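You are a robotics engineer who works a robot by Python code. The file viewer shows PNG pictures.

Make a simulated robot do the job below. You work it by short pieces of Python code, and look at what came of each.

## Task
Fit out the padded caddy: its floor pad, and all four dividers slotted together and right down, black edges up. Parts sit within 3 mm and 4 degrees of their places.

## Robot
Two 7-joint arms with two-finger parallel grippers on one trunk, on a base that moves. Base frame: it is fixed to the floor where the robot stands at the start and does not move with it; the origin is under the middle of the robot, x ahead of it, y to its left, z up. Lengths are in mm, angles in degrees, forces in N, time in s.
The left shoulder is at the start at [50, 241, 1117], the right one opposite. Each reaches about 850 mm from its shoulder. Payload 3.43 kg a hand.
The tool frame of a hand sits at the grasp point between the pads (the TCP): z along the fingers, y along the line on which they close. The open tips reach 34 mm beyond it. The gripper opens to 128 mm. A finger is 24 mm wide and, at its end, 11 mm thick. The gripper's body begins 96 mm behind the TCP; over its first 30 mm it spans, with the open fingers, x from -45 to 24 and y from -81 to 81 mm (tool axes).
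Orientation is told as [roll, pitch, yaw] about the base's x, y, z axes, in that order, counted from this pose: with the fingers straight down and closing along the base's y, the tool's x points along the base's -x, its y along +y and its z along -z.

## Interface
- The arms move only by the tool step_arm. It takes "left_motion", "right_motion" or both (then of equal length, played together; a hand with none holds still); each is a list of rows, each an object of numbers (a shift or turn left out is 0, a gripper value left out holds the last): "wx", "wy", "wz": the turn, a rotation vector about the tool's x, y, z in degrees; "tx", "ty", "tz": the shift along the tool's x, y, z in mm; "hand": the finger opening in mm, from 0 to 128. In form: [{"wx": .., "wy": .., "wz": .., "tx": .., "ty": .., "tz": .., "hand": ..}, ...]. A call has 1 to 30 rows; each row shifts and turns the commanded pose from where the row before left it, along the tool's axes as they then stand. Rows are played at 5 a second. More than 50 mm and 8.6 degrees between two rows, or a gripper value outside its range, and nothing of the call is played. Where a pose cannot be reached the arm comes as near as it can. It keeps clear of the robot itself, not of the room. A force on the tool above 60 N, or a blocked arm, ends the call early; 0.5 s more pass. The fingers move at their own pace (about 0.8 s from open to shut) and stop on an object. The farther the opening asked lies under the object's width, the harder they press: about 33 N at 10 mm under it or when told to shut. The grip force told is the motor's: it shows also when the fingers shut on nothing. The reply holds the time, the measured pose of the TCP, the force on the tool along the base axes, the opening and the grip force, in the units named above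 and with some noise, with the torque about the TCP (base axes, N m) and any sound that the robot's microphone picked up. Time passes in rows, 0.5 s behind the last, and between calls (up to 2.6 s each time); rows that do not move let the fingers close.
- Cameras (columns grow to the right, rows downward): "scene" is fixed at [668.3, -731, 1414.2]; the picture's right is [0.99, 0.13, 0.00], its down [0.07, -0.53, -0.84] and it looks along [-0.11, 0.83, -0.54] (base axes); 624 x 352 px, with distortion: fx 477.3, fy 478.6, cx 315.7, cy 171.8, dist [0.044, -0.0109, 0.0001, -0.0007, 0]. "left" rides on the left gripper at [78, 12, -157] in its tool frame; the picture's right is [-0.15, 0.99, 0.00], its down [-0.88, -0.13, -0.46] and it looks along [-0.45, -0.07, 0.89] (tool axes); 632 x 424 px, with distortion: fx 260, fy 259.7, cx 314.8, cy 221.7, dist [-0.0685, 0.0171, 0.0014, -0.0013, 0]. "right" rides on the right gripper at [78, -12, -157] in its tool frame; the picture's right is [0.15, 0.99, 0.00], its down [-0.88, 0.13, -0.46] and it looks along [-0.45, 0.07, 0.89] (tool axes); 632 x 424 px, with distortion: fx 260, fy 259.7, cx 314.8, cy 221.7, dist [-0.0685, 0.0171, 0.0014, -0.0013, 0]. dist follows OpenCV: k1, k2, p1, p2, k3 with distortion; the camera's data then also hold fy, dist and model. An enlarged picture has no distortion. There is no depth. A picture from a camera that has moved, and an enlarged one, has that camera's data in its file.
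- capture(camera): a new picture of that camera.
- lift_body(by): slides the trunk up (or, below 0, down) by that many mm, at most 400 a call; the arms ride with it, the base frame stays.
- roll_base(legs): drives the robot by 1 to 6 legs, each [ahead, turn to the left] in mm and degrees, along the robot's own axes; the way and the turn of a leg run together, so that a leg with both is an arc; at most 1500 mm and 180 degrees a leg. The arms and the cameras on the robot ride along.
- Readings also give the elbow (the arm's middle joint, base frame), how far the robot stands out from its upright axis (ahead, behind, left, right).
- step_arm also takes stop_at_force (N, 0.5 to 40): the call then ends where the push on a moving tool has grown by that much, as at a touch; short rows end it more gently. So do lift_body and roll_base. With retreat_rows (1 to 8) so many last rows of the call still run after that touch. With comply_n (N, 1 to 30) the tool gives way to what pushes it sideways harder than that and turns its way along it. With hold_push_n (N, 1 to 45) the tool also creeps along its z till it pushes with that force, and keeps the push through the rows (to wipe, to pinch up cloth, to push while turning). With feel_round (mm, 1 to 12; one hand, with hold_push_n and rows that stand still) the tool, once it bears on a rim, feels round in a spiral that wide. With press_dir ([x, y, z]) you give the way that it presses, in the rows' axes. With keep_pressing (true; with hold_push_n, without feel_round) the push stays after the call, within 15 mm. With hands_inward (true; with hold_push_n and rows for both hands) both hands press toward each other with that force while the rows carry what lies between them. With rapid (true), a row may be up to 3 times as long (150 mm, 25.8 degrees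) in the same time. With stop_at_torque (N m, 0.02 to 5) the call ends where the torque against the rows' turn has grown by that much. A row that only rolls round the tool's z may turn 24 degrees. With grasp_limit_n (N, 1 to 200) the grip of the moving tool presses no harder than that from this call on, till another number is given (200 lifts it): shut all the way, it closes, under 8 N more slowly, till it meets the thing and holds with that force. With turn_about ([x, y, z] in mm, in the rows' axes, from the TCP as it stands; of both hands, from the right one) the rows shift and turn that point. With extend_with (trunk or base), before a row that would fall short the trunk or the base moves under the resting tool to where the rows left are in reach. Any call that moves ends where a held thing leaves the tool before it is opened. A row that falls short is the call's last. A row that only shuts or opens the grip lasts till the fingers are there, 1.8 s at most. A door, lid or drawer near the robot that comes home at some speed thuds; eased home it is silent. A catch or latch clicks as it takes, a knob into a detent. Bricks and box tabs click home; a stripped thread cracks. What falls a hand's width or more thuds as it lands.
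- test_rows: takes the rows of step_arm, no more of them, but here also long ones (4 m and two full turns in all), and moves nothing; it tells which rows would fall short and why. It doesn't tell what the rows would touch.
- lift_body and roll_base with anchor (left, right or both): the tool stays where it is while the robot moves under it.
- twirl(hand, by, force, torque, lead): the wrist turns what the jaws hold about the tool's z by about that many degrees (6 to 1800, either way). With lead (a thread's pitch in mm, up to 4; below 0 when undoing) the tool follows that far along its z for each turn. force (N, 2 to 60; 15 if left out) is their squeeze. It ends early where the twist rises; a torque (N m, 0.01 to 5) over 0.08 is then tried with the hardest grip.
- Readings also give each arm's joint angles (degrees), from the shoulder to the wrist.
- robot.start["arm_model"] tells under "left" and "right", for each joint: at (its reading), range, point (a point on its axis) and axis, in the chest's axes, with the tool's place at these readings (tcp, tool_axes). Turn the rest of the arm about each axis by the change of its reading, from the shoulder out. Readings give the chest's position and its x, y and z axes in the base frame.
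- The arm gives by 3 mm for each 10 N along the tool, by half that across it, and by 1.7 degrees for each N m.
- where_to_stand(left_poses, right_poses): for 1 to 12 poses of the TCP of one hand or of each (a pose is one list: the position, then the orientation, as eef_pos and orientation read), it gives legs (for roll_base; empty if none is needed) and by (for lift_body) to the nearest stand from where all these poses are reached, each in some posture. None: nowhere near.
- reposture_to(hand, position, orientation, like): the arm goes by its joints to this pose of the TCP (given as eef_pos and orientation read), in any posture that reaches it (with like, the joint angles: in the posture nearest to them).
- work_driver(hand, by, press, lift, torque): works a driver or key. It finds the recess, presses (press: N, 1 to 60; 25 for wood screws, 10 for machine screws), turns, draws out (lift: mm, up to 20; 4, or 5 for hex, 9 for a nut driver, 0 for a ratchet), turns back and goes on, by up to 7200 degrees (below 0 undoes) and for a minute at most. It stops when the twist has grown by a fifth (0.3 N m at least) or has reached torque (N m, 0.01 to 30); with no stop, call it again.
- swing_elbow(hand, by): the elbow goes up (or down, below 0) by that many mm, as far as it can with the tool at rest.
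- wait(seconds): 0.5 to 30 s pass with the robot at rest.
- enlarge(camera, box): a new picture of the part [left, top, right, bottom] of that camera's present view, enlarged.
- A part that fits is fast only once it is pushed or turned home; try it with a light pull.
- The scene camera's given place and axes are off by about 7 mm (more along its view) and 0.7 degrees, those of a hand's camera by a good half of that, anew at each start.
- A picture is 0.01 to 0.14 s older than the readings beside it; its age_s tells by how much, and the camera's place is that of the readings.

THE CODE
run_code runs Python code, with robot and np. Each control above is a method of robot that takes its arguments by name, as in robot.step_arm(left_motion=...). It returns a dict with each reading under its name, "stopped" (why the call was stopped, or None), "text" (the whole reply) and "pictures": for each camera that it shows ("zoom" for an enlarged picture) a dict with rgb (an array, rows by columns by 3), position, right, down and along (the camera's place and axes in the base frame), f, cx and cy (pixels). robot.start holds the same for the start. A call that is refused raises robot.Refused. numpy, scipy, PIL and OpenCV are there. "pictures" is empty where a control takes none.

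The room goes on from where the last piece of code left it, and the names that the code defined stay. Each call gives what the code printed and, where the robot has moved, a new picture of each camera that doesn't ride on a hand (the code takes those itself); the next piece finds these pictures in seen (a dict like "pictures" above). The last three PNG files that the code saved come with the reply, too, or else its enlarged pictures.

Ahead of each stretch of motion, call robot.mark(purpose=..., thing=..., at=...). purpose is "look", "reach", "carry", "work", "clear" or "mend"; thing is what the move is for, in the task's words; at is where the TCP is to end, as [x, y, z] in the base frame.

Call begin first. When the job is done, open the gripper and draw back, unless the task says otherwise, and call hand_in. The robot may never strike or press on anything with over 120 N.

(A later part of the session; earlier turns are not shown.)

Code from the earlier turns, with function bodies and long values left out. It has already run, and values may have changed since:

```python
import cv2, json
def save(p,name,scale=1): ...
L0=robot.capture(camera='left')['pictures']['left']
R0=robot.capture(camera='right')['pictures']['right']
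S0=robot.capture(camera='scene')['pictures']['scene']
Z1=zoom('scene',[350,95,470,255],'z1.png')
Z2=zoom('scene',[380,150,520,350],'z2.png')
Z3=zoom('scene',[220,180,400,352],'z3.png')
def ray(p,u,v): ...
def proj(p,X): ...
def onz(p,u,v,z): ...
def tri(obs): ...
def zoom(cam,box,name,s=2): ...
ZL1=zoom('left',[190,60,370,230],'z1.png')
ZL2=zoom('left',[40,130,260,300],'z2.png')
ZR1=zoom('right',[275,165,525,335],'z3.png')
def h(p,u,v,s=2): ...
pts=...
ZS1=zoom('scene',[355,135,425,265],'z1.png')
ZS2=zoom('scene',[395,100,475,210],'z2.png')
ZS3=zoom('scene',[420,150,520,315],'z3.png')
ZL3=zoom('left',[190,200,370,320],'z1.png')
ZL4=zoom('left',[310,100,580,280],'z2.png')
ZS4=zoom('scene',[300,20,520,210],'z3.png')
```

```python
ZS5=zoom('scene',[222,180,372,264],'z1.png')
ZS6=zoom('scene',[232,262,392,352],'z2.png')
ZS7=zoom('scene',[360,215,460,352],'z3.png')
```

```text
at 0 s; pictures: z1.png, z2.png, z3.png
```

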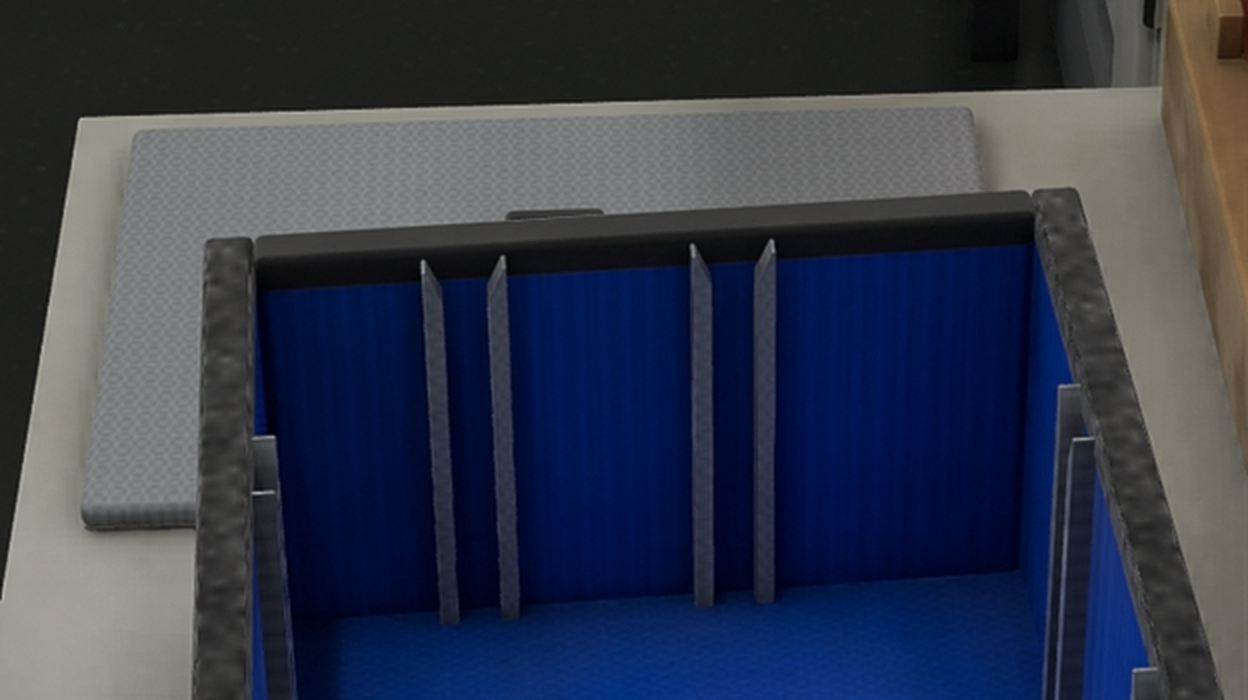

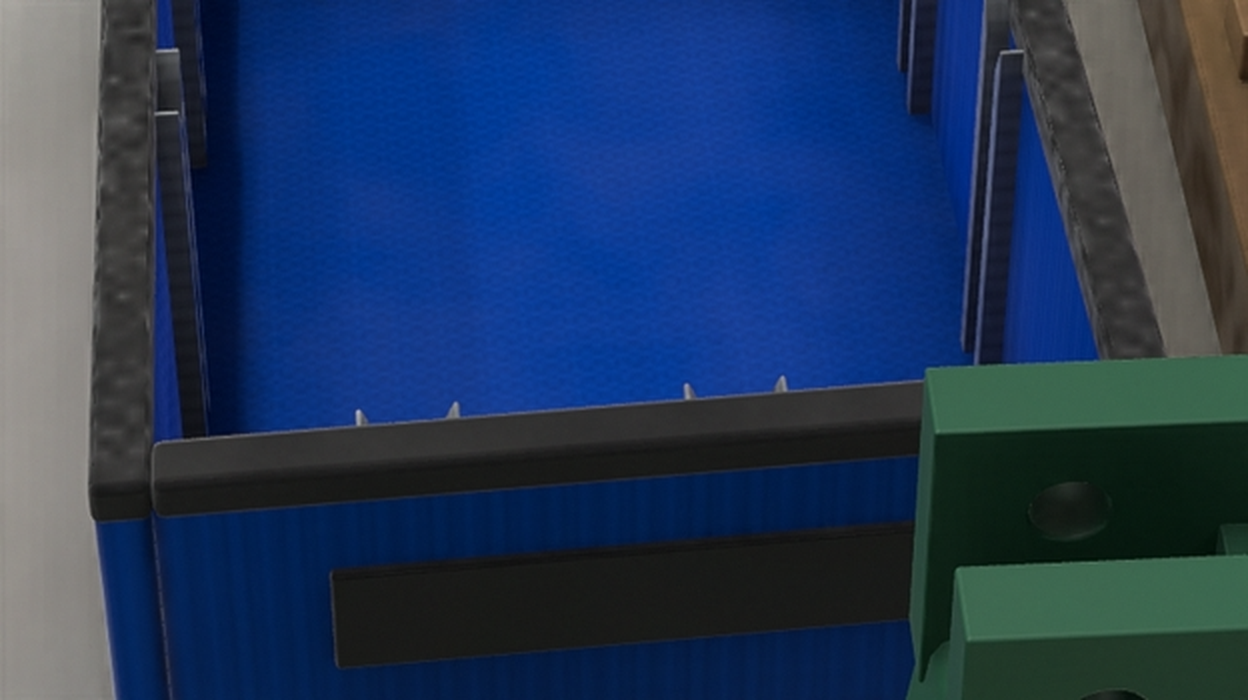

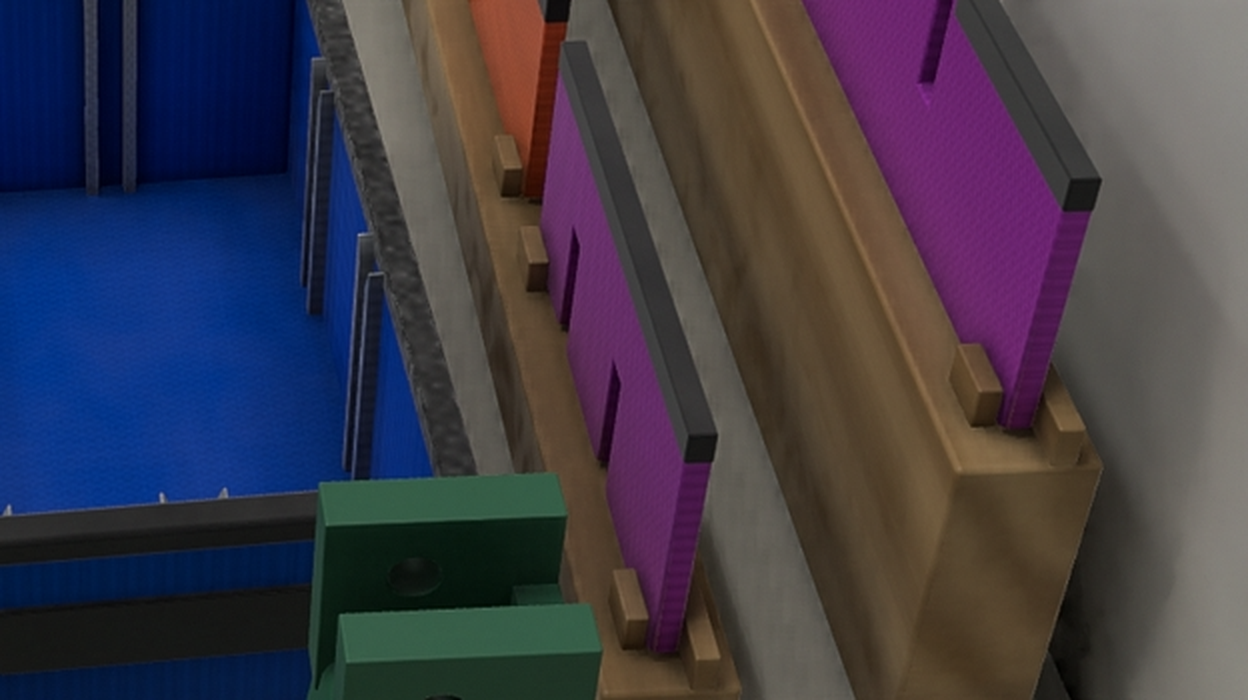

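```python
from scipy.spatial.transform import Rotation as Rot
from scipy.optimize import least_squares
R0m=np.diag([-1.,1,-1])
def ori2R(o): return Rot.from_euler('xyz',o,degrees=True).as_matrix()@R0m
def R2ori(R): return Rot.from_matrix(R@R0m.T).as_euler('xyz',degrees=True)
for p in (L0,ZL1,ZL2,ZL3,ZL4): p['cam']='left'
for p in (R0,ZR1): p['cam']='right'
for p in (S0,Z1,Z2,Z3,ZS1,ZS2,ZS3,ZS4,ZS5,ZS6,ZS7): p['cam']='scene'
CAL={c:np.zeros(6) for c in ('left','right','scene')}
def cor(p,cal=None):
    c=(cal or CAL)[p['cam']]
    A=np.stack([p['right'],p['down'],p['along']],1)
    q=dict(p); q['position']=np.array(p['position'])+A@c[:3]
    B=A@Rot.from_rotvec(np.radians(c[3:])).as_matrix()
    q['right'],q['down'],q['along']=B.T
    return q
st=robot.start
PL=np.array(st['left_eef_pos']);RL=ori2R(st['left_orientation'])
PR=np.array(st['right_eef_pos']);RR=ori2R(st['right_orientation'])
def P2(p,X,s=2): return (proj(p,X)+.5)*s-.5
print(P2(ZL4,[PL+RL@[12,64,34],PL+RL@[-12,64,34]]))
print(P2(ZL2,[PL+RL@[12,-64,34],PL+RL@[-12,-64,34]]))
print(P2(ZR1,[PR+RR@[12,64,34],PR+RR@[-12,64,34]]))
print(P2(ZS4,[PL+RL@[12,-75,34],PL+RL@[-12,-75,34],PL+RL@[12,64,34],PL+RL@[-12,64,34]]))
OBS={'table':[h(ZL1,707,40),h(ZR1,1202,28),h(ZS5,78,118)],
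'padA':[h(ZL1,675,115),h(ZR1,1158,74),h(ZS5,134,130)],
'padB':[h(ZL1,278,271),h(ZR1,777,87),h(ZS5,81,509)],
'padC':[h(ZL1,868,690),h(ZR1,1019,511),h(ZS5,972,107)],
's1':[h(ZL2,267,507),h(ZS6,359,410),h(ZR1,123,443)],
's2':[h(ZL2,303,545),h(ZS6,457,403),h(ZR1,129,480)],
's3':[h(ZL2,385,631),h(ZS6,686,384),h(ZR1,139,563)],
's4':[h(ZL2,419,664),h(ZS6,783,376),h(ZR1,145,595)],
'n1':[h(ZL2,809,277),h(ZS5,422,264)],
'n2':[h(ZL2,839,322),h(ZS5,504,260)],
'n3':[h(ZL2,908,426),h(ZS5,693,249)],
'f1':[h(ZR1,338,684),h(ZS6,1023,50)],
'f2':[h(ZR1,377,682),h(ZS5,1158,668)],
'f3':[h(ZR1,537,671),h(ZS5,1094,437)],
'f4':[h(ZR1,577,668),h(ZS5,1080,384)],
'w1':[h(ZR1,319,357),h(ZL2,372,357),h(ZS6,178,113)],
'w2':[h(ZR1,364,354),h(ZL2,412,338),h(ZS6,179,49)],
'w3':[h(ZR1,551,340),h(ZL2,575,266),h(ZS5,275,492)],
'w4':[h(ZL2,618,246),h(ZS5,276,436)],
'o1_Lb':[h(ZL3,1058,461),h(ZS1,553,60)],
'o1_Lf':[h(ZL3,1053,438),h(ZS1,532,62)],
'o1_Rb':[h(ZL3,207,695),h(ZS1,674,426)],
'o1_Rf':[h(ZL3,196,678),h(ZS1,652,428)],
'rack1top':[h(ZL3,1044,197),h(ZS1,475,240)],
'rack1bot':[h(ZL3,1035,141),h(ZS1,472,318)],
'rack2bot':[h(ZL3,1112,363),h(ZS1,671,313)],
'rimNR':[h(ZL2,135,411),h(ZR1,69,345),h(ZS6,88,487)],
'rimNL':[h(ZL2,758,131),h(ZR1,786,290),h(ZS5,205,239)],
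}
KN=[(h(ZL4,393,367),PL+RL@[12,64,34]),(h(ZL4,393,485),PL+RL@[-12,64,34]),
(h(ZS4,102,223),PL+RL@[12,-75,34]),(h(ZS4,149,224),PL+RL@[-12,-75,34]),(h(ZS4,155,132),PL+RL@[12,64,34]),(h(ZS4,196,132),PL+RL@[-12,64,34])]
def BA(OBS,KN=[]):
    names=list(OBS); X0=np.array([tri([(cor(p),u,v) for p,u,v in OBS[n]])[0] for n in names])
    cams=list(CAL)
    sig={'left':[3,3,4,.3,.3,.3],'right':[3,3,4,.3,.3,.3],'scene':[5,5,8,.5,.5,.5]}
    def f(x):
        cal={c:x[6*i:6*i+6] for i,c in enumerate(cams)}; X=x[18:].reshape(-1,3); r=[]
        cache={}
        def C(p):
            if id(p) not in cache: cache[id(p)]=cor(p,cal)
            return cache[id(p)]
        for c in cams: r+=list(cal[c]/sig[c])
        for n,Xi in zip(names,X):
            for p,u,v in OBS[n]: r+=list((proj(C(p),Xi)[0]-[u,v])/(p['f']*0.0012))
        for (p,u,v),Xi in KN: r+=list((proj(C(p),Xi)[0]-[u,v])/(p['f']*0.003))
        return np.array(r)
    s=least_squares(f,np.r_[np.concatenate([CAL[c] for c in cams]),X0.ravel()],loss='soft_l1')
    return {c:s.x[6*i:6*i+6] for i,c in enumerate(cams)},dict(zip(names,s.x[18:].reshape(-1,3))),s
cal,PT,s=BA(OBS,KN[2:])
print({k:np.round(v,2).tolist() for k,v in cal.items()},np.sqrt(np.mean(s.fun**2)))
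for k,v in PT.items(): print(k,v,tri([(cor(p,cal),u,v) for p,u,v in OBS[k]])[1])
```

```text
[[375.6 363.2]
 [376.6 489.6]]
[[1056.9  341.8]
 [1096.   465.7]]
[[591.  169.9]
 [551.5 295.8]]
[[121.1 234.5]
 [168.8 236.8]
 [170.8 139.4]
 [213.1 141.2]]
{'left': [-0.87, 0.73, 0.37, 0.21, -0.03, -0.08], 'right': [0.24, -4.85, -2.35, -0.01, -0.34, -0.11], 'scene': [4.33, 4.43, 9.18, 0.12, 0.4, -0.49]} 0.48514345876559944
table [373.4 133.6 776.8] [0.1, 0.2, 0.2]
padA [393.8 119.3 784.3] [0.5, 0.5, 0.1]
padB [422.1 -33.3 781.9] [0.5, 1.4, 1.1]
padC [612.9 159.1 787. ] [1.8, 0.6, 1.8]
s1 [ 568.5 -287.6  889.6] [0.3, 0.2, 0.4]
s2 [ 585.1 -283.5  889.8] [0.4, 0.3, 0.5]
s3 [ 625.  -274.3  889.9] [0.1, 0.1, 0.1]
s4 [ 641.5 -269.8  889.6] [0.1, 0.0, 0.1]
n1 [514.3 -62.1 889. ] [0.0, 0.0]
n2 [530.8 -58.1 888.9] [0.3, 0.3]
n3 [570.9 -48.4 889. ] [0.1, 0.1]
f1 [ 679.7 -181.1  888.4] [0.3, 0.3]
f2 [ 675.9 -164.8  888.5] [0.4, 0.4]
f3 [659.8 -98.3 888. ] [0.3, 0.3]
f4 [655.8 -81.7 887.7] [0.4, 0.4]
w1 [ 520.1 -220.   888.3] [0.3, 0.3, 0.2]
w2 [ 516.  -203.5  888.1] [0.2, 0.2, 0.1]
w3 [ 500.  -137.   888.2] [0.4, 0.2, 0.4]
w4 [ 495.8 -120.6  887.5] [0.3, 0.3]
o1_Lb [691.  166.4 908.9] [0.3, 0.3]
o1_Lf [683.9 165.9 908.6] [0.4, 0.4]
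o1_Rb [734.1 -65.7 910.4] [0.2, 0.2]
o1_Rf [727.8 -66.8 910.2] [0.3, 0.3]
rack1top [666.3 172.7 818.2] [0.1, 0.1]
rack1bot [667.8 172.9 779.1] [0.2, 0.2]
rack2bot [751.8 189.2 779.3] [0.6, 0.6]
rimNR [ 527.1 -311.4  889.8] [0.6, 0.7, 0.5]
rimNL [466.9 -59.8 889.3] [0.2, 0.4, 0.5]
at 0 s; pictures: none, as the robot has not moved
```

```python
CAL.update(cal)
def ang(a,b): d=np.array(b)-np.array(a); return np.degrees(np.arctan2(d[1],d[0]))
print([ang(PT['s%d'%i],PT['n%d'%i])-90 for i in (1,2,3)],[ang(PT['w%d'%i],PT['f%d'%i]) for i in (1,2,3,4)])
def Rz(a): return Rot.from_euler('z',a,degrees=True).as_matrix()
cA=13.6; 
for k in PT:
    if k[0] in 'snfw' or k.startswith('rim'): print(k,Rz(cA).T@(PT[k]-[587.5,-162,0]))
def onplane(p,u,v,P,n,s=2):
    o,d=ray(cor(p),(u+.5)/s-.5,(v+.5)/s-.5); n=np.array(n,float); return o+d*((np.array(P)-o)@n)/(d@n)
def oz(p,u,v,z,s=2): return onplane(p,u,v,[0,0,z],[0,0,1],s)
for n,(p,u,v) in {'innerNL':(ZS5,257,258),'innerFL':(ZS5,1033,211),'innerNR':(ZS6,153,443),'outerFL':(ZS5,1078,188),'f4in':(ZS5,1058,385),'w4wall':(ZS5,253,436)}.items(): print(n,Rz(cA).T@(oz(p,u,v,889)-[587.5,-162,0]))
rA=ang(PT['o1_Rf'],PT['o1_Lf'])-90; print('rack ang',rA, ang(PT['padB'],PT['padA'])-90, ang(PT['padA'],PT['padC']))
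rA=10.6; Rr=Rz(rA); nr=Rr[:,0]
def rk(X): return Rr.T@X
for k in ('o1_Lb','o1_Lf','o1_Rb','o1_Rf','rack1top','rack1bot','rack2bot','table'): print(k,rk(PT[k]))
F=PT['o1_Lf']
print('orange front slots',[rk(onplane(ZL3,u,v,F,nr)) for u,v in [(801,326),(836,315),(798,408),(832,402),(514,487),(545,479),(476,577),(535,558),(1025,272),(1047,417),(210,648)]])
print('orange front scene',[rk(onplane(ZS1,u,v,F,nr)) for u,v in [(549,241),(552,254),(589,370),(593,384),(649,455),(625,637)]])
print('purple front',[rk(onplane(ZS7,u,v,F,nr)) for u,v in [(563,42),(689,436),(651,650),(574,228),(579,247),(614,361),(620,381)]])
print('purple front R',[rk(onplane(ZR1,u,v,F,nr)) for u,v in [(150,722),(272,725),(292,725),(392,725),(412,725),(495,725),(545,735),(731,742),(749,741)]])
print('table back',rk(oz(ZL3,1200,497,779)),'rack2 near corner',rk(oz(ZS1,671,313,779)))
print('wall floor',rk(oz(ZL4,160,346,0)),rk(oz(ZL4,201,336,0)),rk(oz(ZL4,218,345,0)),rk(oz(ZL4,947,103,0)),rk(oz(ZL4,105,366,0)))
```

```text
[np.float64(13.49995091704443), np.float64(13.54111923743875), np.float64(13.467417663303422)] [np.float64(13.685843530184142), np.float64(13.594715223881751), np.float64(13.631366257337325), np.float64(13.647700619698224)]
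s1 [ -48.1 -117.6  889.6]
s2 [ -30.9 -117.6  889.8]
s3 [  10.  -117.9  889.9]
s4 [  27.1 -117.5  889.6]
n1 [-47.6 114.4 889. ]
n2 [-30.6 114.3 888.9]
n3 [ 10.5 114.4 889. ]
f1 [ 85.1 -40.3 888.4]
f2 [ 85.3 -23.5 888.5]
f3 [ 85.3  44.9 888. ]
f4 [ 85.3  62.  887.7]
w1 [-79.2 -40.5 888.3]
w2 [-79.2 -23.5 888.1]
w3 [-79.1  44.8 888.2]
w4 [-79.3  61.8 887.5]
rimNR [ -93.9 -131.   889.8]
rimNL [-93.1 127.7 889.3]
innerNL [-82.7 119.8 889. ]
innerFL [ 85.4 121.  889. ]
innerNR [ -83.7 -121.1  889. ]
outerFL [ 96.6 128.5 889. ]
f4in [ 80.9  61.3 889. ]
w4wall [-83.4  60.5 889. ]
rack ang 10.693432150711303 10.506767738054819 10.306477266346361
o1_Lb [709.8  36.5 908.9]
o1_Lf [702.7  37.2 908.6]
o1_Rb [ 709.5 -199.6  910.4]
o1_Rf [ 703.1 -199.6  910.2]
rack1top [686.7  47.2 818.2]
rack1bot [688.2  47.1 779.1]
rack2bot [773.8  47.7 779.3]
table [391.6  62.6 776.8]
orange front slots [array([702.7, -32.5, 822.5]), array([702.7, -21.6, 822. ]), array([702.7, -31.5, 864.6]), array([702.7, -21.6, 866.4]), array([ 702.7, -116.6,  863.9]), array([ 702.7, -107. ,  864.3]), array([ 702.7, -120.1,  900.7]), array([ 702.7, -103.4,  899.5]), array([702.7,  36. , 828.5]), array([702.7,  36.5, 899.7]), array([ 702.7, -199.1,  899.6])]
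orange front scene [array([702.7, -22.5, 863.4]), array([702.7, -30. , 862.5]), array([ 702.7, -108.8,  865.8]), array([ 702.7, -116.9,  865.7]), array([ 702.7, -200.4,  899.9]), array([ 702.7, -199.2,  822.2])]
purple front [array([ 702.7, -223.6,  910.4]), array([ 702.7, -389.9,  910.7]), array([ 702.7, -391.4,  826. ]), array([ 702.7, -263.4,  867.2]), array([ 702.7, -271.4,  866.6]), array([ 702.7, -321.3,  867.9]), array([ 702.7, -329.4,  868. ])]
purple front R [array([ 702.7, -390.8,  842.9]), array([ 702.7, -331. ,  846.7]), array([ 702.7, -321.3,  847. ]), array([ 702.7, -272.9,  848.4]), array([ 702.7, -263.2,  848.7]), array([ 702.7, -223.4,  850. ]), array([ 702.7, -201.1,  856.8]), array([ 702.7, -115.6,  863.6]), array([ 702.7, -107.1,  863.3])]
table back [836.6  61.6 779. ] rack2 near corner [772.9  47.3 779. ]
wall floor [826.  113.6  -0. ] [829.9 160.7   0. ] [846.2 176.4   0. ] [842.1 953.2   0. ] [828.2  47.5   0. ]
at 0 s; pictures: none, as the robot has not moved
```

```python
ny=Rr[:,1]
def RK(x,y,z): return Rr@np.array([x,y,z],float)
print('frame edge', [rk(onplane(ZL4,u,v,RK(830,0,0),nr)) for u,v in [(160,346),(240,570),(345,835),(201,336),(465,825)]])
for yy in (100,113):
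  print('wall at frame',[rk(onplane(ZS4,u,v,RK(0,yy,0),ny)) for u,v in [(752,0),(703,365),(733,0),(690,340)]])
B=RK(788.7,0,0)
print('orange back',[rk(onplane(ZS2,u,v,B,nr)) for u,v in [(514,54),(658,312),(612,575),(528,233),(533,246),(573,328),(578,341)]])
print('purple back',[rk(onplane(ZS3,u,v,B,nr)) for u,v in [(517,26),(739,427),(682,630),(542,205),(548,217),(614,347),(621,361),(647,668)]])
print('rack2 end',[rk(onplane(ZS7,u,v,RK(773.5,0,0),nr)) for u,v in [(957,472)]],[rk(onplane(ZS2,u,v,RK(773.5,0,0),nr)) for u,v in [(428,287),(394,590)]])
ZS8=zoom('scene',[0,0,200,225],'z1.png');ZS8['cam']='scene'
ZS9=zoom('scene',[440,0,624,104],'z2.png');ZS9['cam']='scene'
ZS10=zoom('scene',[460,270,520,320],'z3.png');ZS10['cam']='scene'
```

```text
frame edge [array([830. , 113.9, -13.2]), array([830. , 109.6, 556.9]), array([830. , 112. , 840.7]), array([830. , 160.7,  -0.4]), array([830. , 164.7, 854. ])]
wall at frame [array([ 834.3,  100. , 1153.5]), array([838.5, 100. , 938.6]), array([ 824.1,  100. , 1153.5]), array([828.4, 100. , 955.2])]
wall at frame [array([ 838.6,  113. , 1150. ]), array([842.8, 113. , 932.1]), array([ 828.2,  113. , 1150. ]), array([832.6, 113. , 948.9])]
orange back [array([788.7,  42.8, 991.8]), array([ 788.7, -124.5,  992.7]), array([ 788.7, -124.3,  905.1]), array([788.7,   1.2, 949.4]), array([788.7,  -5.8, 948.6]), array([788.7, -56.1, 948. ]), array([788.7, -62.5, 947.2])]
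purple back [array([ 788.7, -149.7,  993.3]), array([ 788.7, -386.5,  993.4]), array([ 788.7, -386.8,  906.8]), array([ 788.7, -208.9,  948.1]), array([ 788.7, -216.8,  948.1]), array([ 788.7, -294.9,  948.7]), array([ 788.7, -302.5,  948.7]), array([ 788.7, -372.3,  872.8])]
rack2 end [array([ 773.5, -398.4,  902.9])] [array([773.5,  54. , 900.6]), array([773.5,  48.3, 779.4])]
at 0 s; pictures: z1.png, z2.png, z3.png
```

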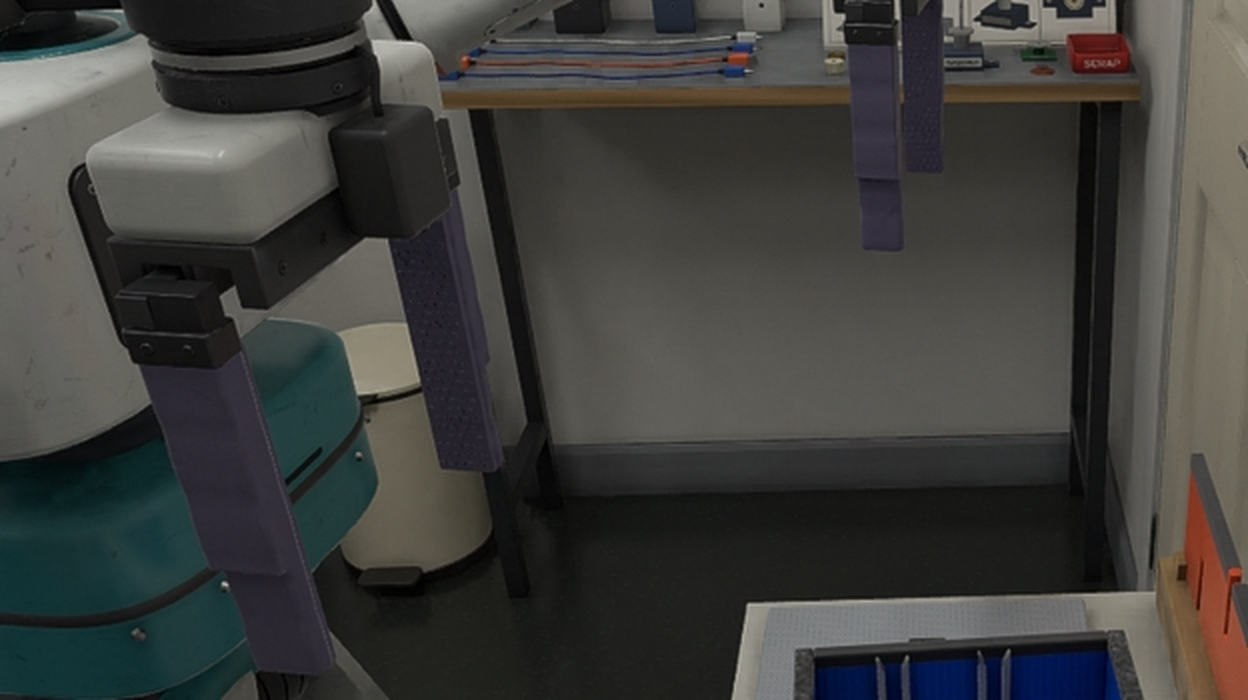

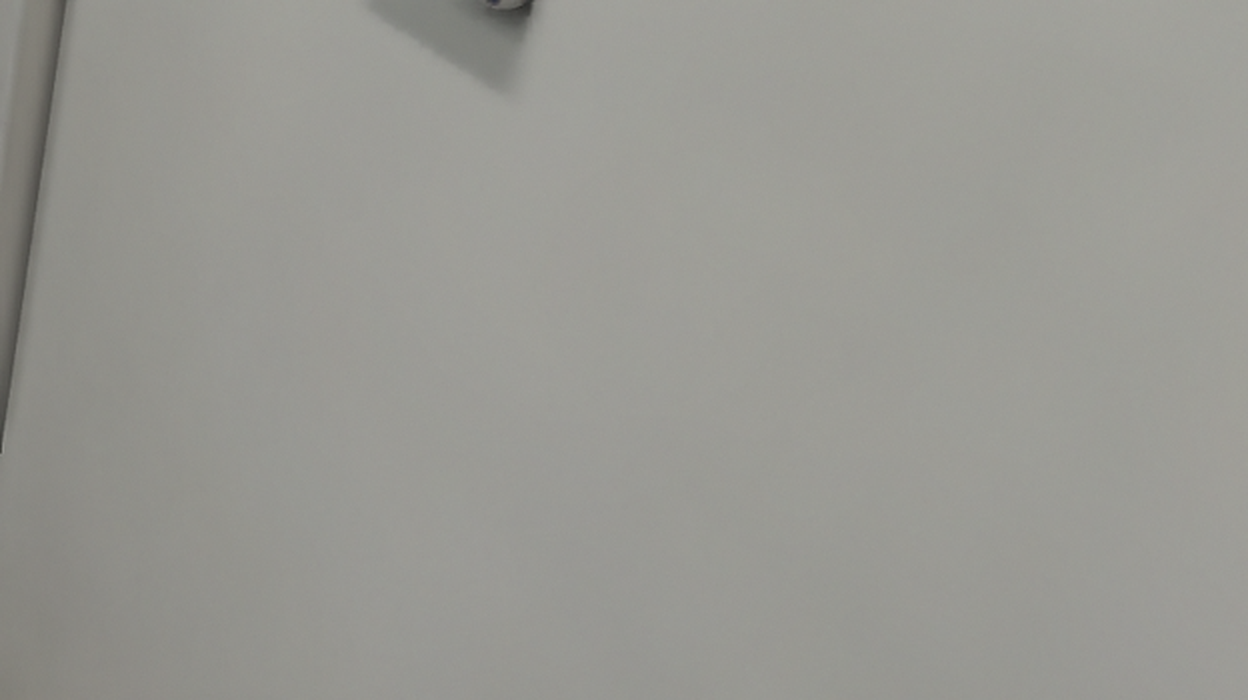

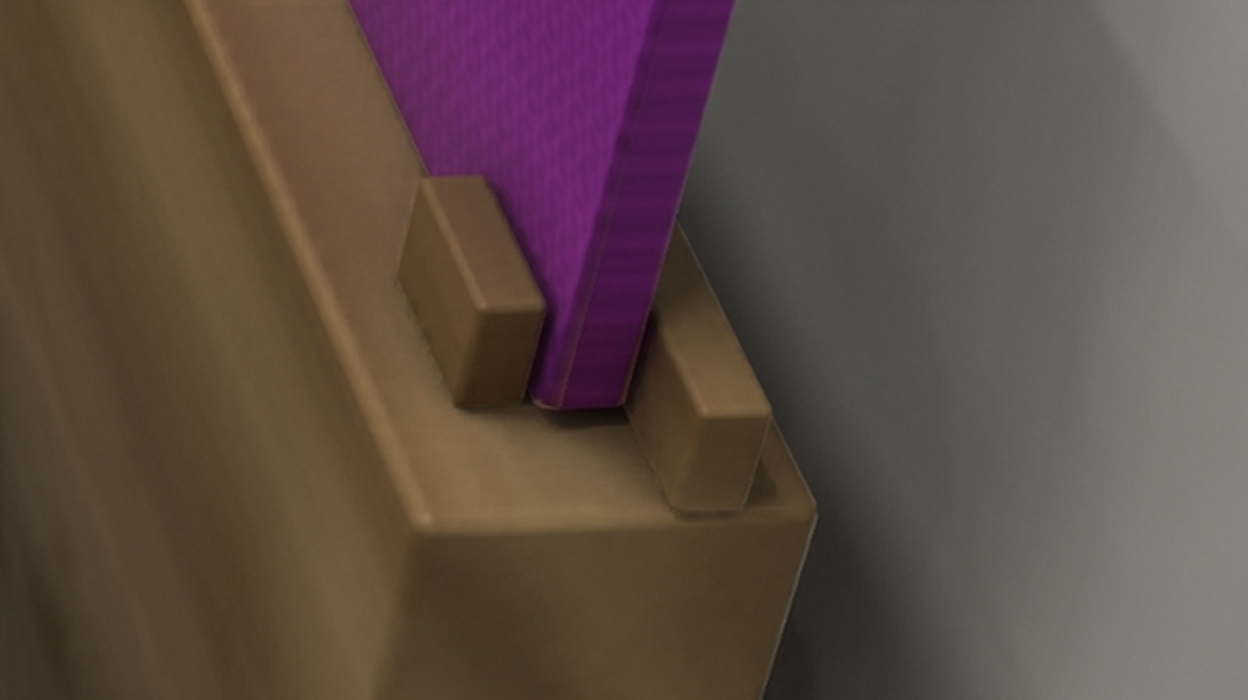

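```python
def toolpl(p,u,v,P,R,axis,val):
    X=onplane(p,u,v,P+R[:,axis]*val,R[:,axis]); return R.T@(X-P)
print('right cam rail',[toolpl(R0,u,v,PR,RR,0,22) for u,v in [(235,587),(1030,672),(140,715),(1108,768),(130,718),(1110,800),(5,845),(1160,847)]])
print('left cam rail',[toolpl(L0,u,v,PL,RL,0,22) for u,v in [(238,622),(1045,530),(150,725),(1150,650),(150,745),(1150,648),(62,846),(1263,735)]])
print('scene: x=-22',[toolpl(ZS8,u,v,PR,RR,0,-22) for u,v in [(251,246),(268,308),(262,172)]])
print('scene: x=+22',[toolpl(ZS8,u,v,PR,RR,0,22) for u,v in [(106,238),(88,155)]])
for yy in (-50,-55,-60,-65): print(yy,[toolpl(ZS8,u,v,PR,RR,1,yy) for u,v in [(106,238),(251,246),(268,308),(88,160)]])
print('fingers',[toolpl(ZS8,u,v,PR,RR,1,-75) for u,v in [(257,670),(322,675)]],[toolpl(ZS8,u,v,PR,RR,1,64) for u,v in [(441,467),(496,471)]],[toolpl(ZS8,u,v,PR,RR,1,-81) for u,v in [(132,362),(218,366),(212,569),(283,574)]])
print('wrist',[toolpl(ZS8,u,v,PR,RR,1,0) for u,v in [(153,80),(378,70),(122,5),(372,10)]])
```

```text
right cam rail [array([ 22. , -63. , -99.5]), array([ 22. ,  65.1, -99.3]), array([  22. ,  -60.2, -120.4]), array([  22. ,   65.6, -115.6]), array([  22. ,  -61. , -120.9]), array([  22. ,   61.8, -120. ]), array([  22. ,  -61.3, -133.3]), array([  22. ,   63.9, -125.3])]
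left cam rail [array([ 22. , -64.5, -96. ]), array([ 22. ,  67.2, -95.7]), array([  22. ,  -64.1, -115.1]), array([  22. ,   63.9, -118.1]), array([  22. ,  -61.3, -118.2]), array([  22. ,   64.1, -117.9]), array([  22. ,  -61.4, -129.8]), array([  22. ,   65.4, -128.5])]
scene: x=-22 [array([ -22. ,  -64.3, -115.6]), array([-22. , -64.4, -96.2]), array([ -22. ,  -50.4, -133. ])]
scene: x=+22 [array([  22.,  -66., -116.]), array([  22. ,  -62.5, -139.6])]
-50 [array([  35.4,  -50. , -109. ]), array([ -11.8,  -50. , -109.4]), array([-11.8, -50. , -89.2]), array([  32.9,  -50. , -133.4])]
-55 [array([  31.2,  -55. , -111.2]), array([ -15.3,  -55. , -111.6]), array([-15.3, -55. , -91.7]), array([  28.7,  -55. , -135.3])]
-60 [array([  27. ,  -60. , -113.4]), array([ -18.9,  -60. , -113.8]), array([-18.9, -60. , -94.1]), array([  24.6,  -60. , -137.2])]
-65 [array([  22.9,  -65. , -115.5]), array([ -22.5,  -65. , -115.9]), array([-22.5, -65. , -96.5]), array([  20.5,  -65. , -139. ])]
fingers [array([ 11.2, -75. ,  34.4]), array([-12.3, -75. ,  33.9])] [array([11.1, 64. , 33.8]), array([-13. ,  64. ,  33.7])] [array([ 14.3, -81. , -83.8]), array([-12.9, -81. , -84.5]), array([ 10.6, -81. , -10.9]), array([-13.8, -81. , -11.3])]
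wrist [array([  42.1,    0. , -142.7]), array([ -35.6,    0. , -149.5]), array([  45.1,    0. , -165.9]), array([ -37.9,    0. , -167.8])]
at 0 s; pictures: none, as the robot has not moved
```

```python
def T(obs): return tri([(cor(p),u,v) for p,u,v in obs])
k=T([h(S0,293,634),h(R0,903,108)]);print('knee',k,rk(k[0]))
print('foot tip',rk(oz(R0,790,268,30)),rk(oz(R0,930,333,30)),'leg base',rk(oz(R0,810,295,30)),'other foot',rk(oz(R0,366,288,30)),rk(oz(R0,316,203,30)))
print('pegs',[rk(oz(ZS10,u,v,902.5)) for u,v in [(457,404),(527,402),(675,512),(745,510),(421,522),(815,513),(560,407),(620,405)]], rk(onplane(ZS10,480,309,RK(782.5,0,0),nr)))
for yy in (0,100,150): print('pelvis',yy,[onplane(S0,u,v,[0,yy,0],[0,1,0]) for u,v in [(222,305),(205,225),(262,40),(366,585),(280,505),(225,450)]])
def Rtool(yaw,tilt=0):
    # tilt: top of the hand leans away from the wall
    return Rot.from_rotvec(-np.radians(tilt)*ny).as_matrix()@Rz(yaw)@R0m
print(Rtool(100.6,7)[:,2]*100)
def pose(P,R): return [float(x) for x in list(P)+list(R2ori(R))]
lp=[pose([518,63,824],Rtool(10.4)),pose([588,-163,835],Rtool(103.6)),pose(RK(780,-30,1000),Rtool(100.6,7)),pose(RK(770,-30,1040),Rtool(100.6,7)),pose([565,-112,890],Rtool(193.6)),pose(RK(706,-81,915),Rtool(100.6)),pose([606,-158,1000],Rtool(103.6))]
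rp=[pose(RK(780,-268,1000),Rtool(-79.4,7)),pose(RK(770,-268,1040),Rtool(-79.4,7)),pose([549,-172,890],Rtool(-76.4)),pose(RK(706,-297,915),Rtool(-79.4)),pose([585,-196,890],Rtool(13.6))]
print(robot.where_to_stand(left_poses=lp,right_poses=rp))
ZS11=zoom('scene',[0,90,260,352],'z1.png');ZS11['cam']='scene'
ZR2=zoom('right',[310,0,632,200],'z2.png');ZR2['cam']='right'
```

```text
knee (array([126.2,  86.9, 388.4]), [3.8, 3.8]) [140.1  62.2 388.4]
foot tip [429.   14.5  30. ] [593.  381.3  30. ] leg base [492.9  68.1  30. ] other foot [ 432.3 -991.2   30. ] [  237.9 -1059.1    30. ]
pegs [array([ 782.8, -382.9,  902.5]), array([ 789.8, -383. ,  902.5]), array([ 799.3, -397.5,  902.5]), array([ 806.2, -397.5,  902.5]), array([ 774.1, -397.6,  902.5]), array([ 812.9, -398.2,  902.5]), array([ 792.8, -383.8,  902.5]), array([ 798.9, -383.8,  902.5])] [ 782.5 -382.8  915.6]
pelvis 0 [array([195. ,   0. , 946.9]), array([ 198.4,    0. , 1029.3]), array([ 286.1,    0. , 1195.3]), array([283.6,   0. , 589.9]), array([203.5,   0. , 699.6]), array([157.7,   0. , 769.8])]
pelvis 100 [array([129.2, 100. , 883.7]), array([133.1, 100. , 977.4]), array([ 232.9,  100. , 1166.3]), array([230.1, 100. , 477.4]), array([138.9, 100. , 602.2]), array([ 86.8, 100. , 682.1])]
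pelvis 150 [array([ 96.3, 150. , 852.1]), array([100.4, 150. , 951.5]), array([ 206.3,  150. , 1151.8]), array([203.3, 150. , 421.2]), array([106.7, 150. , 553.5]), array([ 51.3, 150. , 638.2])]
[ 12.    2.2 -99.3]
{'stopped': None, 'text': 'legs: [[0.0, -36.9], [375.0, 0.0], [0.0, 51.9]]\nby: 100.0', 'legs': [[0.0, -36.9], [375.0, 0.0], [0.0, 51.9]], 'by': 100.0, 'pictures': {}}
at 0 s; pictures: scene, z1.png, z2.png
```

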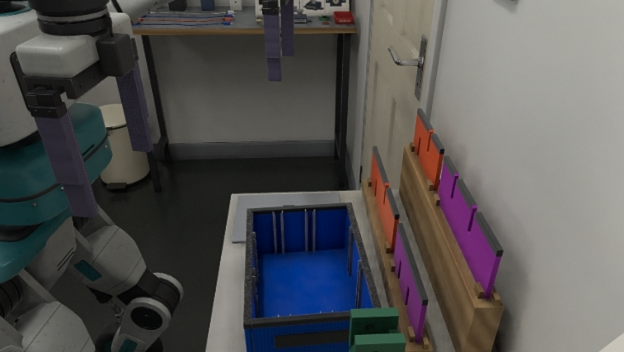

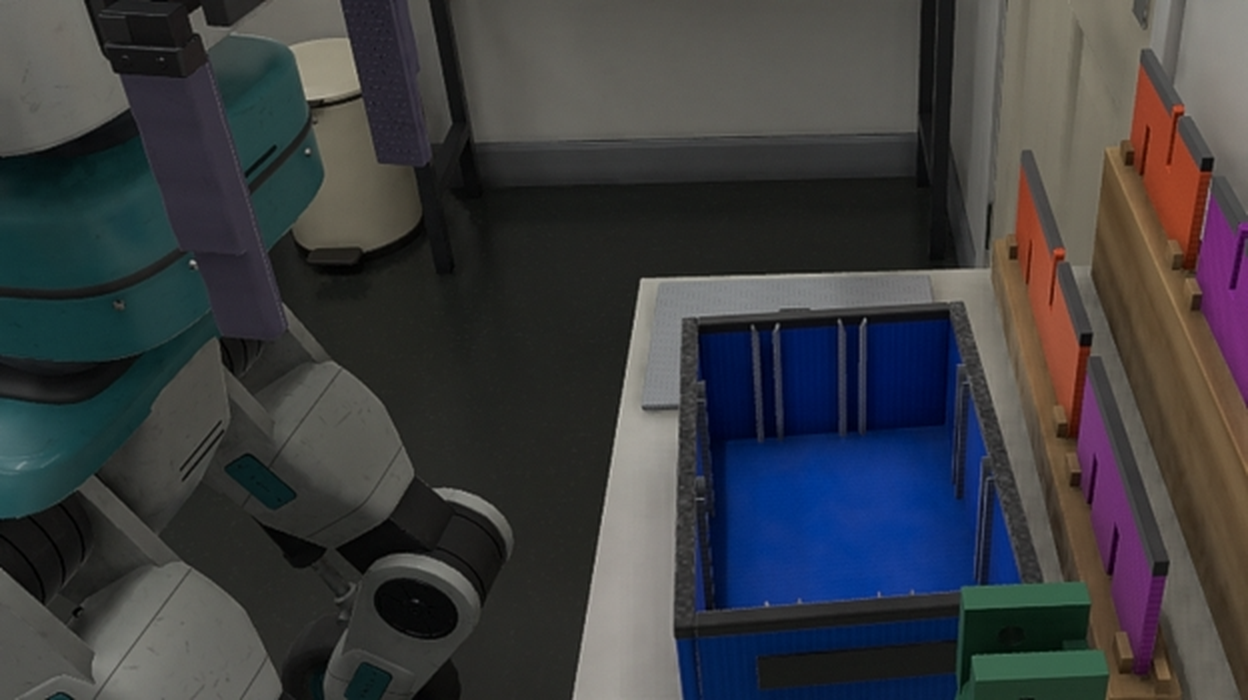

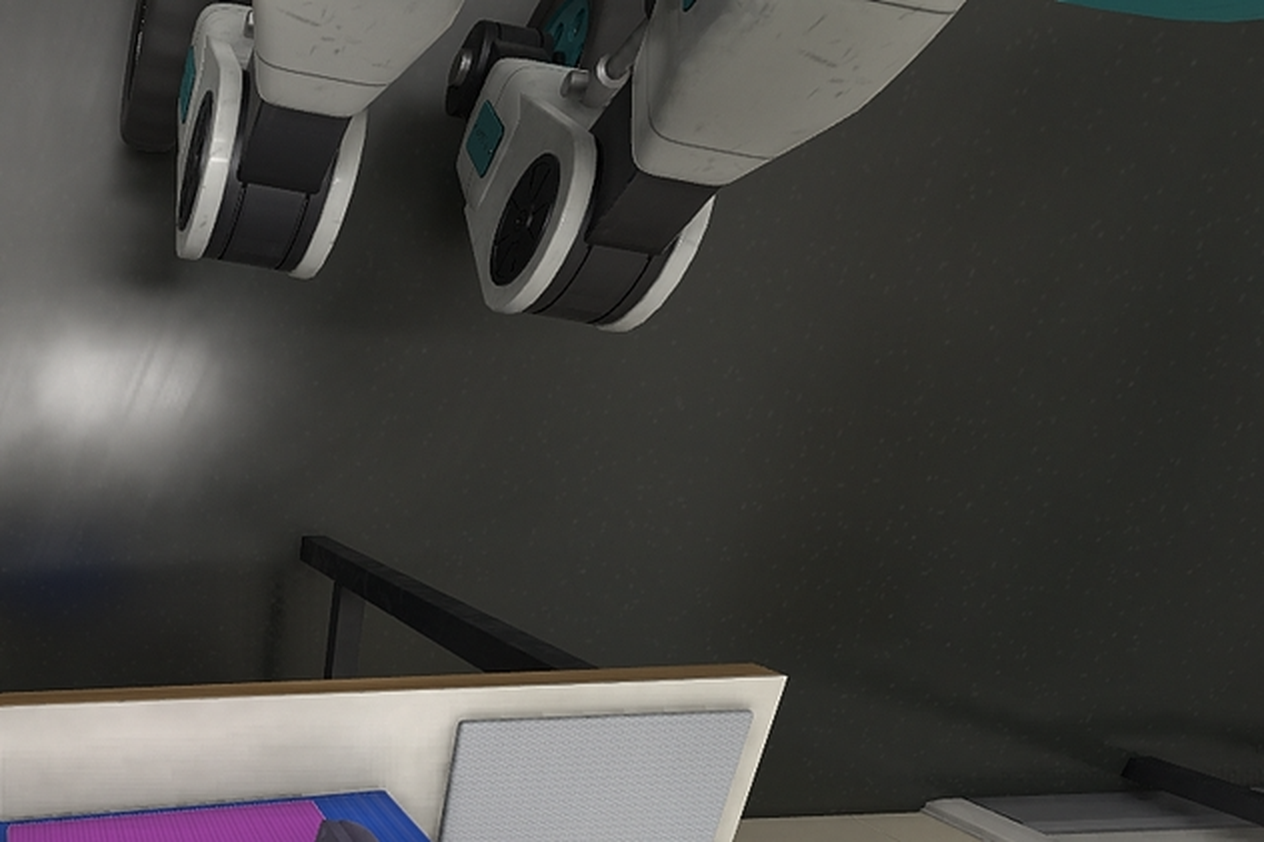

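```python
AM=robot.start['arm_model']
def fk(hand,q):
    m=AM[hand]; R=np.eye(3); t=np.zeros(3); pts=[]; axs=[]
    for a,p,d in zip(m['axis'],m['point'],np.array(q)-m['at']):
        a=np.array(a);p=np.array(p); pts.append(R@p+t); axs.append(R@a)
        Rj=cv2.Rodrigues(a/np.linalg.norm(a)*np.radians(d))[0]
        t=t+R@(p-Rj@p); R=R@Rj
    return R@np.array(m['tcp'])+t, R@np.array(m['tool_axes']).T, np.array(pts), np.array(axs)
def ik(hand,P,R,q0,it=60,center=0.05):
    m=AM[hand]; lo,hi=np.array(m['range']).T; q=np.array(q0,float); mid=(lo+hi)/2; hw=(hi-lo)/2
    for i in range(it):
        p,Rq,pts,axs=fk(hand,q)
        e=np.r_[(P-p)/300,cv2.Rodrigues(R@Rq.T)[0].ravel()]
        J=np.vstack([np.cross(axs,p-pts).T/300,axs.T])
        Ji=J.T@np.linalg.inv(J@J.T+1e-3*np.eye(6))
        g=-((q-mid)/hw)**7*center*(i<it-8)*4
        dq=Ji@e+(np.eye(7)-Ji@J)@g
        n=np.abs(dq).max()
        if n>.3: dq*=.3/n
        q=np.clip(q+np.degrees(dq),lo,hi)
    p,Rq,pts,axs=fk(hand,q)
    return q,np.linalg.norm(P-p),np.degrees(np.linalg.norm(cv2.Rodrigues(R@Rq.T)[0])),pts
def evalstand(x,y,hd,dz,sets):
    C=RK(x,y,1117+dz); Rb=Rz(hd)
    for hand,ps in sets:
        q=AM[hand]['at']
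        for p in ps:
            q,e,er,pts=ik(hand,Rb.T@(np.array(p[:3])-C),Rb.T@ori2R(p[3:]),q)
            print(hand,np.round(p),'q',np.round(q),'e %.0f %.0f'%(e,er),'elb',np.round(rk(C+Rb@pts[3])))
evalstand(210,-160,10.6,60,[('left',lp),('right',rp)])
g=T([h(ZS6,958,568),h(R0,412,535)]);print(g)
print(T([h(ZS6,926,368),h(L0,75,590)]))
```

```text
left [518.  63. 824.   0.   0.  10.] q [  78.   39. -103.  127. -110.   80.  -89.] e 0 0 elb [ 506.  261. 1119.]
left [ 588. -163.  835.    0.    0.  104.] q [  80.   -6. -100.   88. -100.   81.    9.] e 0 0 elb [ 561.   28. 1121.]
left [ 772.  114. 1000.   -7.    0.  101.] q [102.  24. -99.  76. -84.  85. -39.] e 0 0 elb [ 545.  189. 1235.]
left [ 762.  112. 1040.   -7.    0.  101.] q [ 108.   24. -101.   77.  -78.   86.  -39.] e 0 0 elb [ 537.  191. 1265.]
left [ 565. -112.  890.    0.    0. -166.] q [  94.    3. -103.  104.  -89.   76.  104.] e 0 0 elb [ 570.   76. 1196.]
left [709.  50. 915.   0.   0. 101.] q [  94.   21. -100.   85.  -86.   81.  -27.] e 0 0 elb [ 555.  176. 1194.]
left [ 606. -158. 1000.    0.    0.  104.] q [108.  -6. -97.  88. -71.  82.   4.] e 0 0 elb [ 552.   31. 1271.]
right [ 816. -120. 1000.    7.    0.  -79.] q [-66. 147.  68.  78. -73.  76. -38.] e 103 13 elb [ 510. -554. 1280.]
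right [ 806. -122. 1040.    7.    0.  -79.] q [-66. 147.  72.  78. -73.  82. -37.] e 89 12 elb [ 509. -554. 1281.]
right [ 549. -172.  890.    0.    0.  -76.] q [-66. 147.  57. 132. -90.  61.   5.] e 27 5 elb [ 510. -556. 1277.]
right [ 749. -162.  915.    0.    0.  -79.] q [-66. 147.  56.  91. -71.  66. -34.] e 60 8 elb [ 510. -556. 1276.]
right [ 585. -196.  890.    0.    0.   14.] q [-64. 147.  51. 129. -87.  58. -95.] e 2 1 elb [ 507. -557. 1284.]
(array([ 630.2, -409.1,  955. ]), [58.3, 58.3])
(array([ 655.1, -336.6,  963.2]), [13.1, 13.1])
at 0 s; pictures: none, as the robot has not moved
```

```python
W=RK(842,0,0)
print('wall thing',[rk(onplane(ZS9,u,v,W,nr)) for u,v in [(370,8),(513,92),(533,5),(505,8)]])
print('view top on wall',[rk(onplane(S0,u,0,W,nr)) for u in (900,1000,1100,1200,1247)])
print('card corner',[rk(onplane(S0,1200,703,RK(x,0,0),nr)) for x in (700,750,800)],[rk(onplane(S0,1247,665,RK(x,0,0),nr)) for x in (700,750,800)])
lp=[pose([496,151,1111],Rtool(0)),pose([518,63,824],Rtool(10.4)),pose([588,-163,835],Rtool(103.6)),
pose(RK(780,-268,1000),Rtool(100.6,7)),pose(RK(770,-268,1040),Rtool(100.6,7)),pose([549,-172,1000],Rtool(103.6)),pose([549,-172,890],Rtool(103.6)),
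pose(RK(780,-30,1000),Rtool(100.6,7)),pose(RK(770,-30,1040),Rtool(100.6,7)),pose([565,-112,1000],Rtool(193.6)),pose([565,-112,890],Rtool(193.6)),pose(RK(706,-81,915),Rtool(100.6)),pose([606,-158,1000],Rtool(103.6)),
pose(RK(706,-297,915),Rtool(100.6)),pose([585,-196,890],Rtool(193.6))]
evalstand(74,-47,-44,0,[('left',lp)])
print(robot.where_to_stand(left_poses=lp[1:13]))
ZR3=zoom('right',[170,180,320,320],'z2.png');ZR3['cam']='right'
ZL5=zoom('left',[0,200,160,424],'z1.png');ZL5['cam']='left'
ZS12=zoom('scene',[485,0,535,28],'z3.png');ZS12['cam']='scene'
```

```text
wall thing [array([ 842. ,  -92. , 1232.5]), array([ 842. , -171.9, 1234.2]), array([ 842. , -171.9, 1251.6]), array([ 842. , -159.7, 1248.1])]
view top on wall [array([ 842. ,  111.3, 1187.8]), array([ 842. , -114.1, 1238.8]), array([ 842. , -253.4, 1270.3]), array([ 842. , -348. , 1291.5]), array([ 842. , -382.7, 1299.3])]
card corner [array([ 700. , -668.3, 1174.1]), array([ 750. , -619.8, 1107.3]), array([ 800. , -571.2, 1040.4])] [array([ 700. , -675.7, 1199.3]), array([ 750. , -629.2, 1139.7]), array([ 800. , -582.7, 1080.1])]
left [ 496.  151. 1111.    0.    0.    0.] q [  63.  120.  -20.  125.  -48.  115. -112.] e 7 2 elb [ 449.  311. 1200.]
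left [518.  63. 824.   0.   0.  10.] q [ 47. 102. -66. 141. -99.  73. -84.] e 0 0 elb [ 534.  252. 1153.]
left [ 588. -163.  835.    0.    0.  104.] q [ 82.  53. -88. 104. -96.  87.  18.] e 0 0 elb [ 608.   26. 1090.]
left [ 816. -120. 1000.   -7.    0.  101.] q [ 108.   44. -103.   52.  -86.   95.  -29.] e 0 0 elb [ 594.  -16. 1188.]
left [ 806. -122. 1040.   -7.    0.  101.] q [ 114.   42. -107.   51.  -82.   98.  -29.] e 0 0 elb [ 587.  -18. 1212.]
left [ 549. -172. 1000.    0.    0.  104.] q [ 119.   48. -105.  105.  -70.   92.   23.] e 0 0 elb [ 591.   18. 1219.]
left [ 549. -172.  890.    0.    0.  104.] q [ 100.   51. -101.  110.  -85.   85.   26.] e 0 0 elb [ 606.   13. 1151.]
left [ 772.  114. 1000.   -7.    0.  101.] q [113.  85. -94.  86. -95. 105. -36.] e 0 0 elb [ 576.  193. 1135.]
left [ 762.  112. 1040.   -7.    0.  101.] q [123.  83. -98.  85. -94. 111. -35.] e 0 0 elb [ 577.  188. 1147.]
left [ 565. -112. 1000.    0.    0. -166.] q [ 121.   60. -105.  112.  -71.   95.  109.] e 0 0 elb [ 597.   78. 1202.]
left [ 565. -112.  890.    0.    0. -166.] q [ 100.   63. -100.  116.  -86.   87.  111.] e 0 0 elb [ 608.   77. 1142.]
left [709.  50. 915.   0.   0. 101.] q [ 97.  85. -92.  98. -88.  95. -21.] e 0 0 elb [ 578.  190. 1123.]
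left [ 606. -158. 1000.    0.    0.  104.] q [ 117.   51. -105.   97.  -73.   94.   12.] e 0 0 elb [ 596.   31. 1208.]
left [ 749. -162.  915.    0.    0.  101.] q [ 100.   45. -101.   65.  -82.   89.  -17.] e 0 0 elb [ 601.  -15. 1153.]
left [ 585. -196.  890.    0.    0. -166.] q [ 100.   47. -101.   99.  -84.   85.  109.] e 0 0 elb [ 603.   -8. 1151.]
{'stopped': None, 'text': 'legs: [[0.0, -33.7], [270.4, 0.0], [0.0, 18.7]]\nby: 100.0', 'legs': [[0.0, -33.7], [270.4, 0.0], [0.0, 18.7]], 'by': 100.0, 'pictures': {}}
at 0 s; pictures: scene, z2.png, z1.png, z3.png
```

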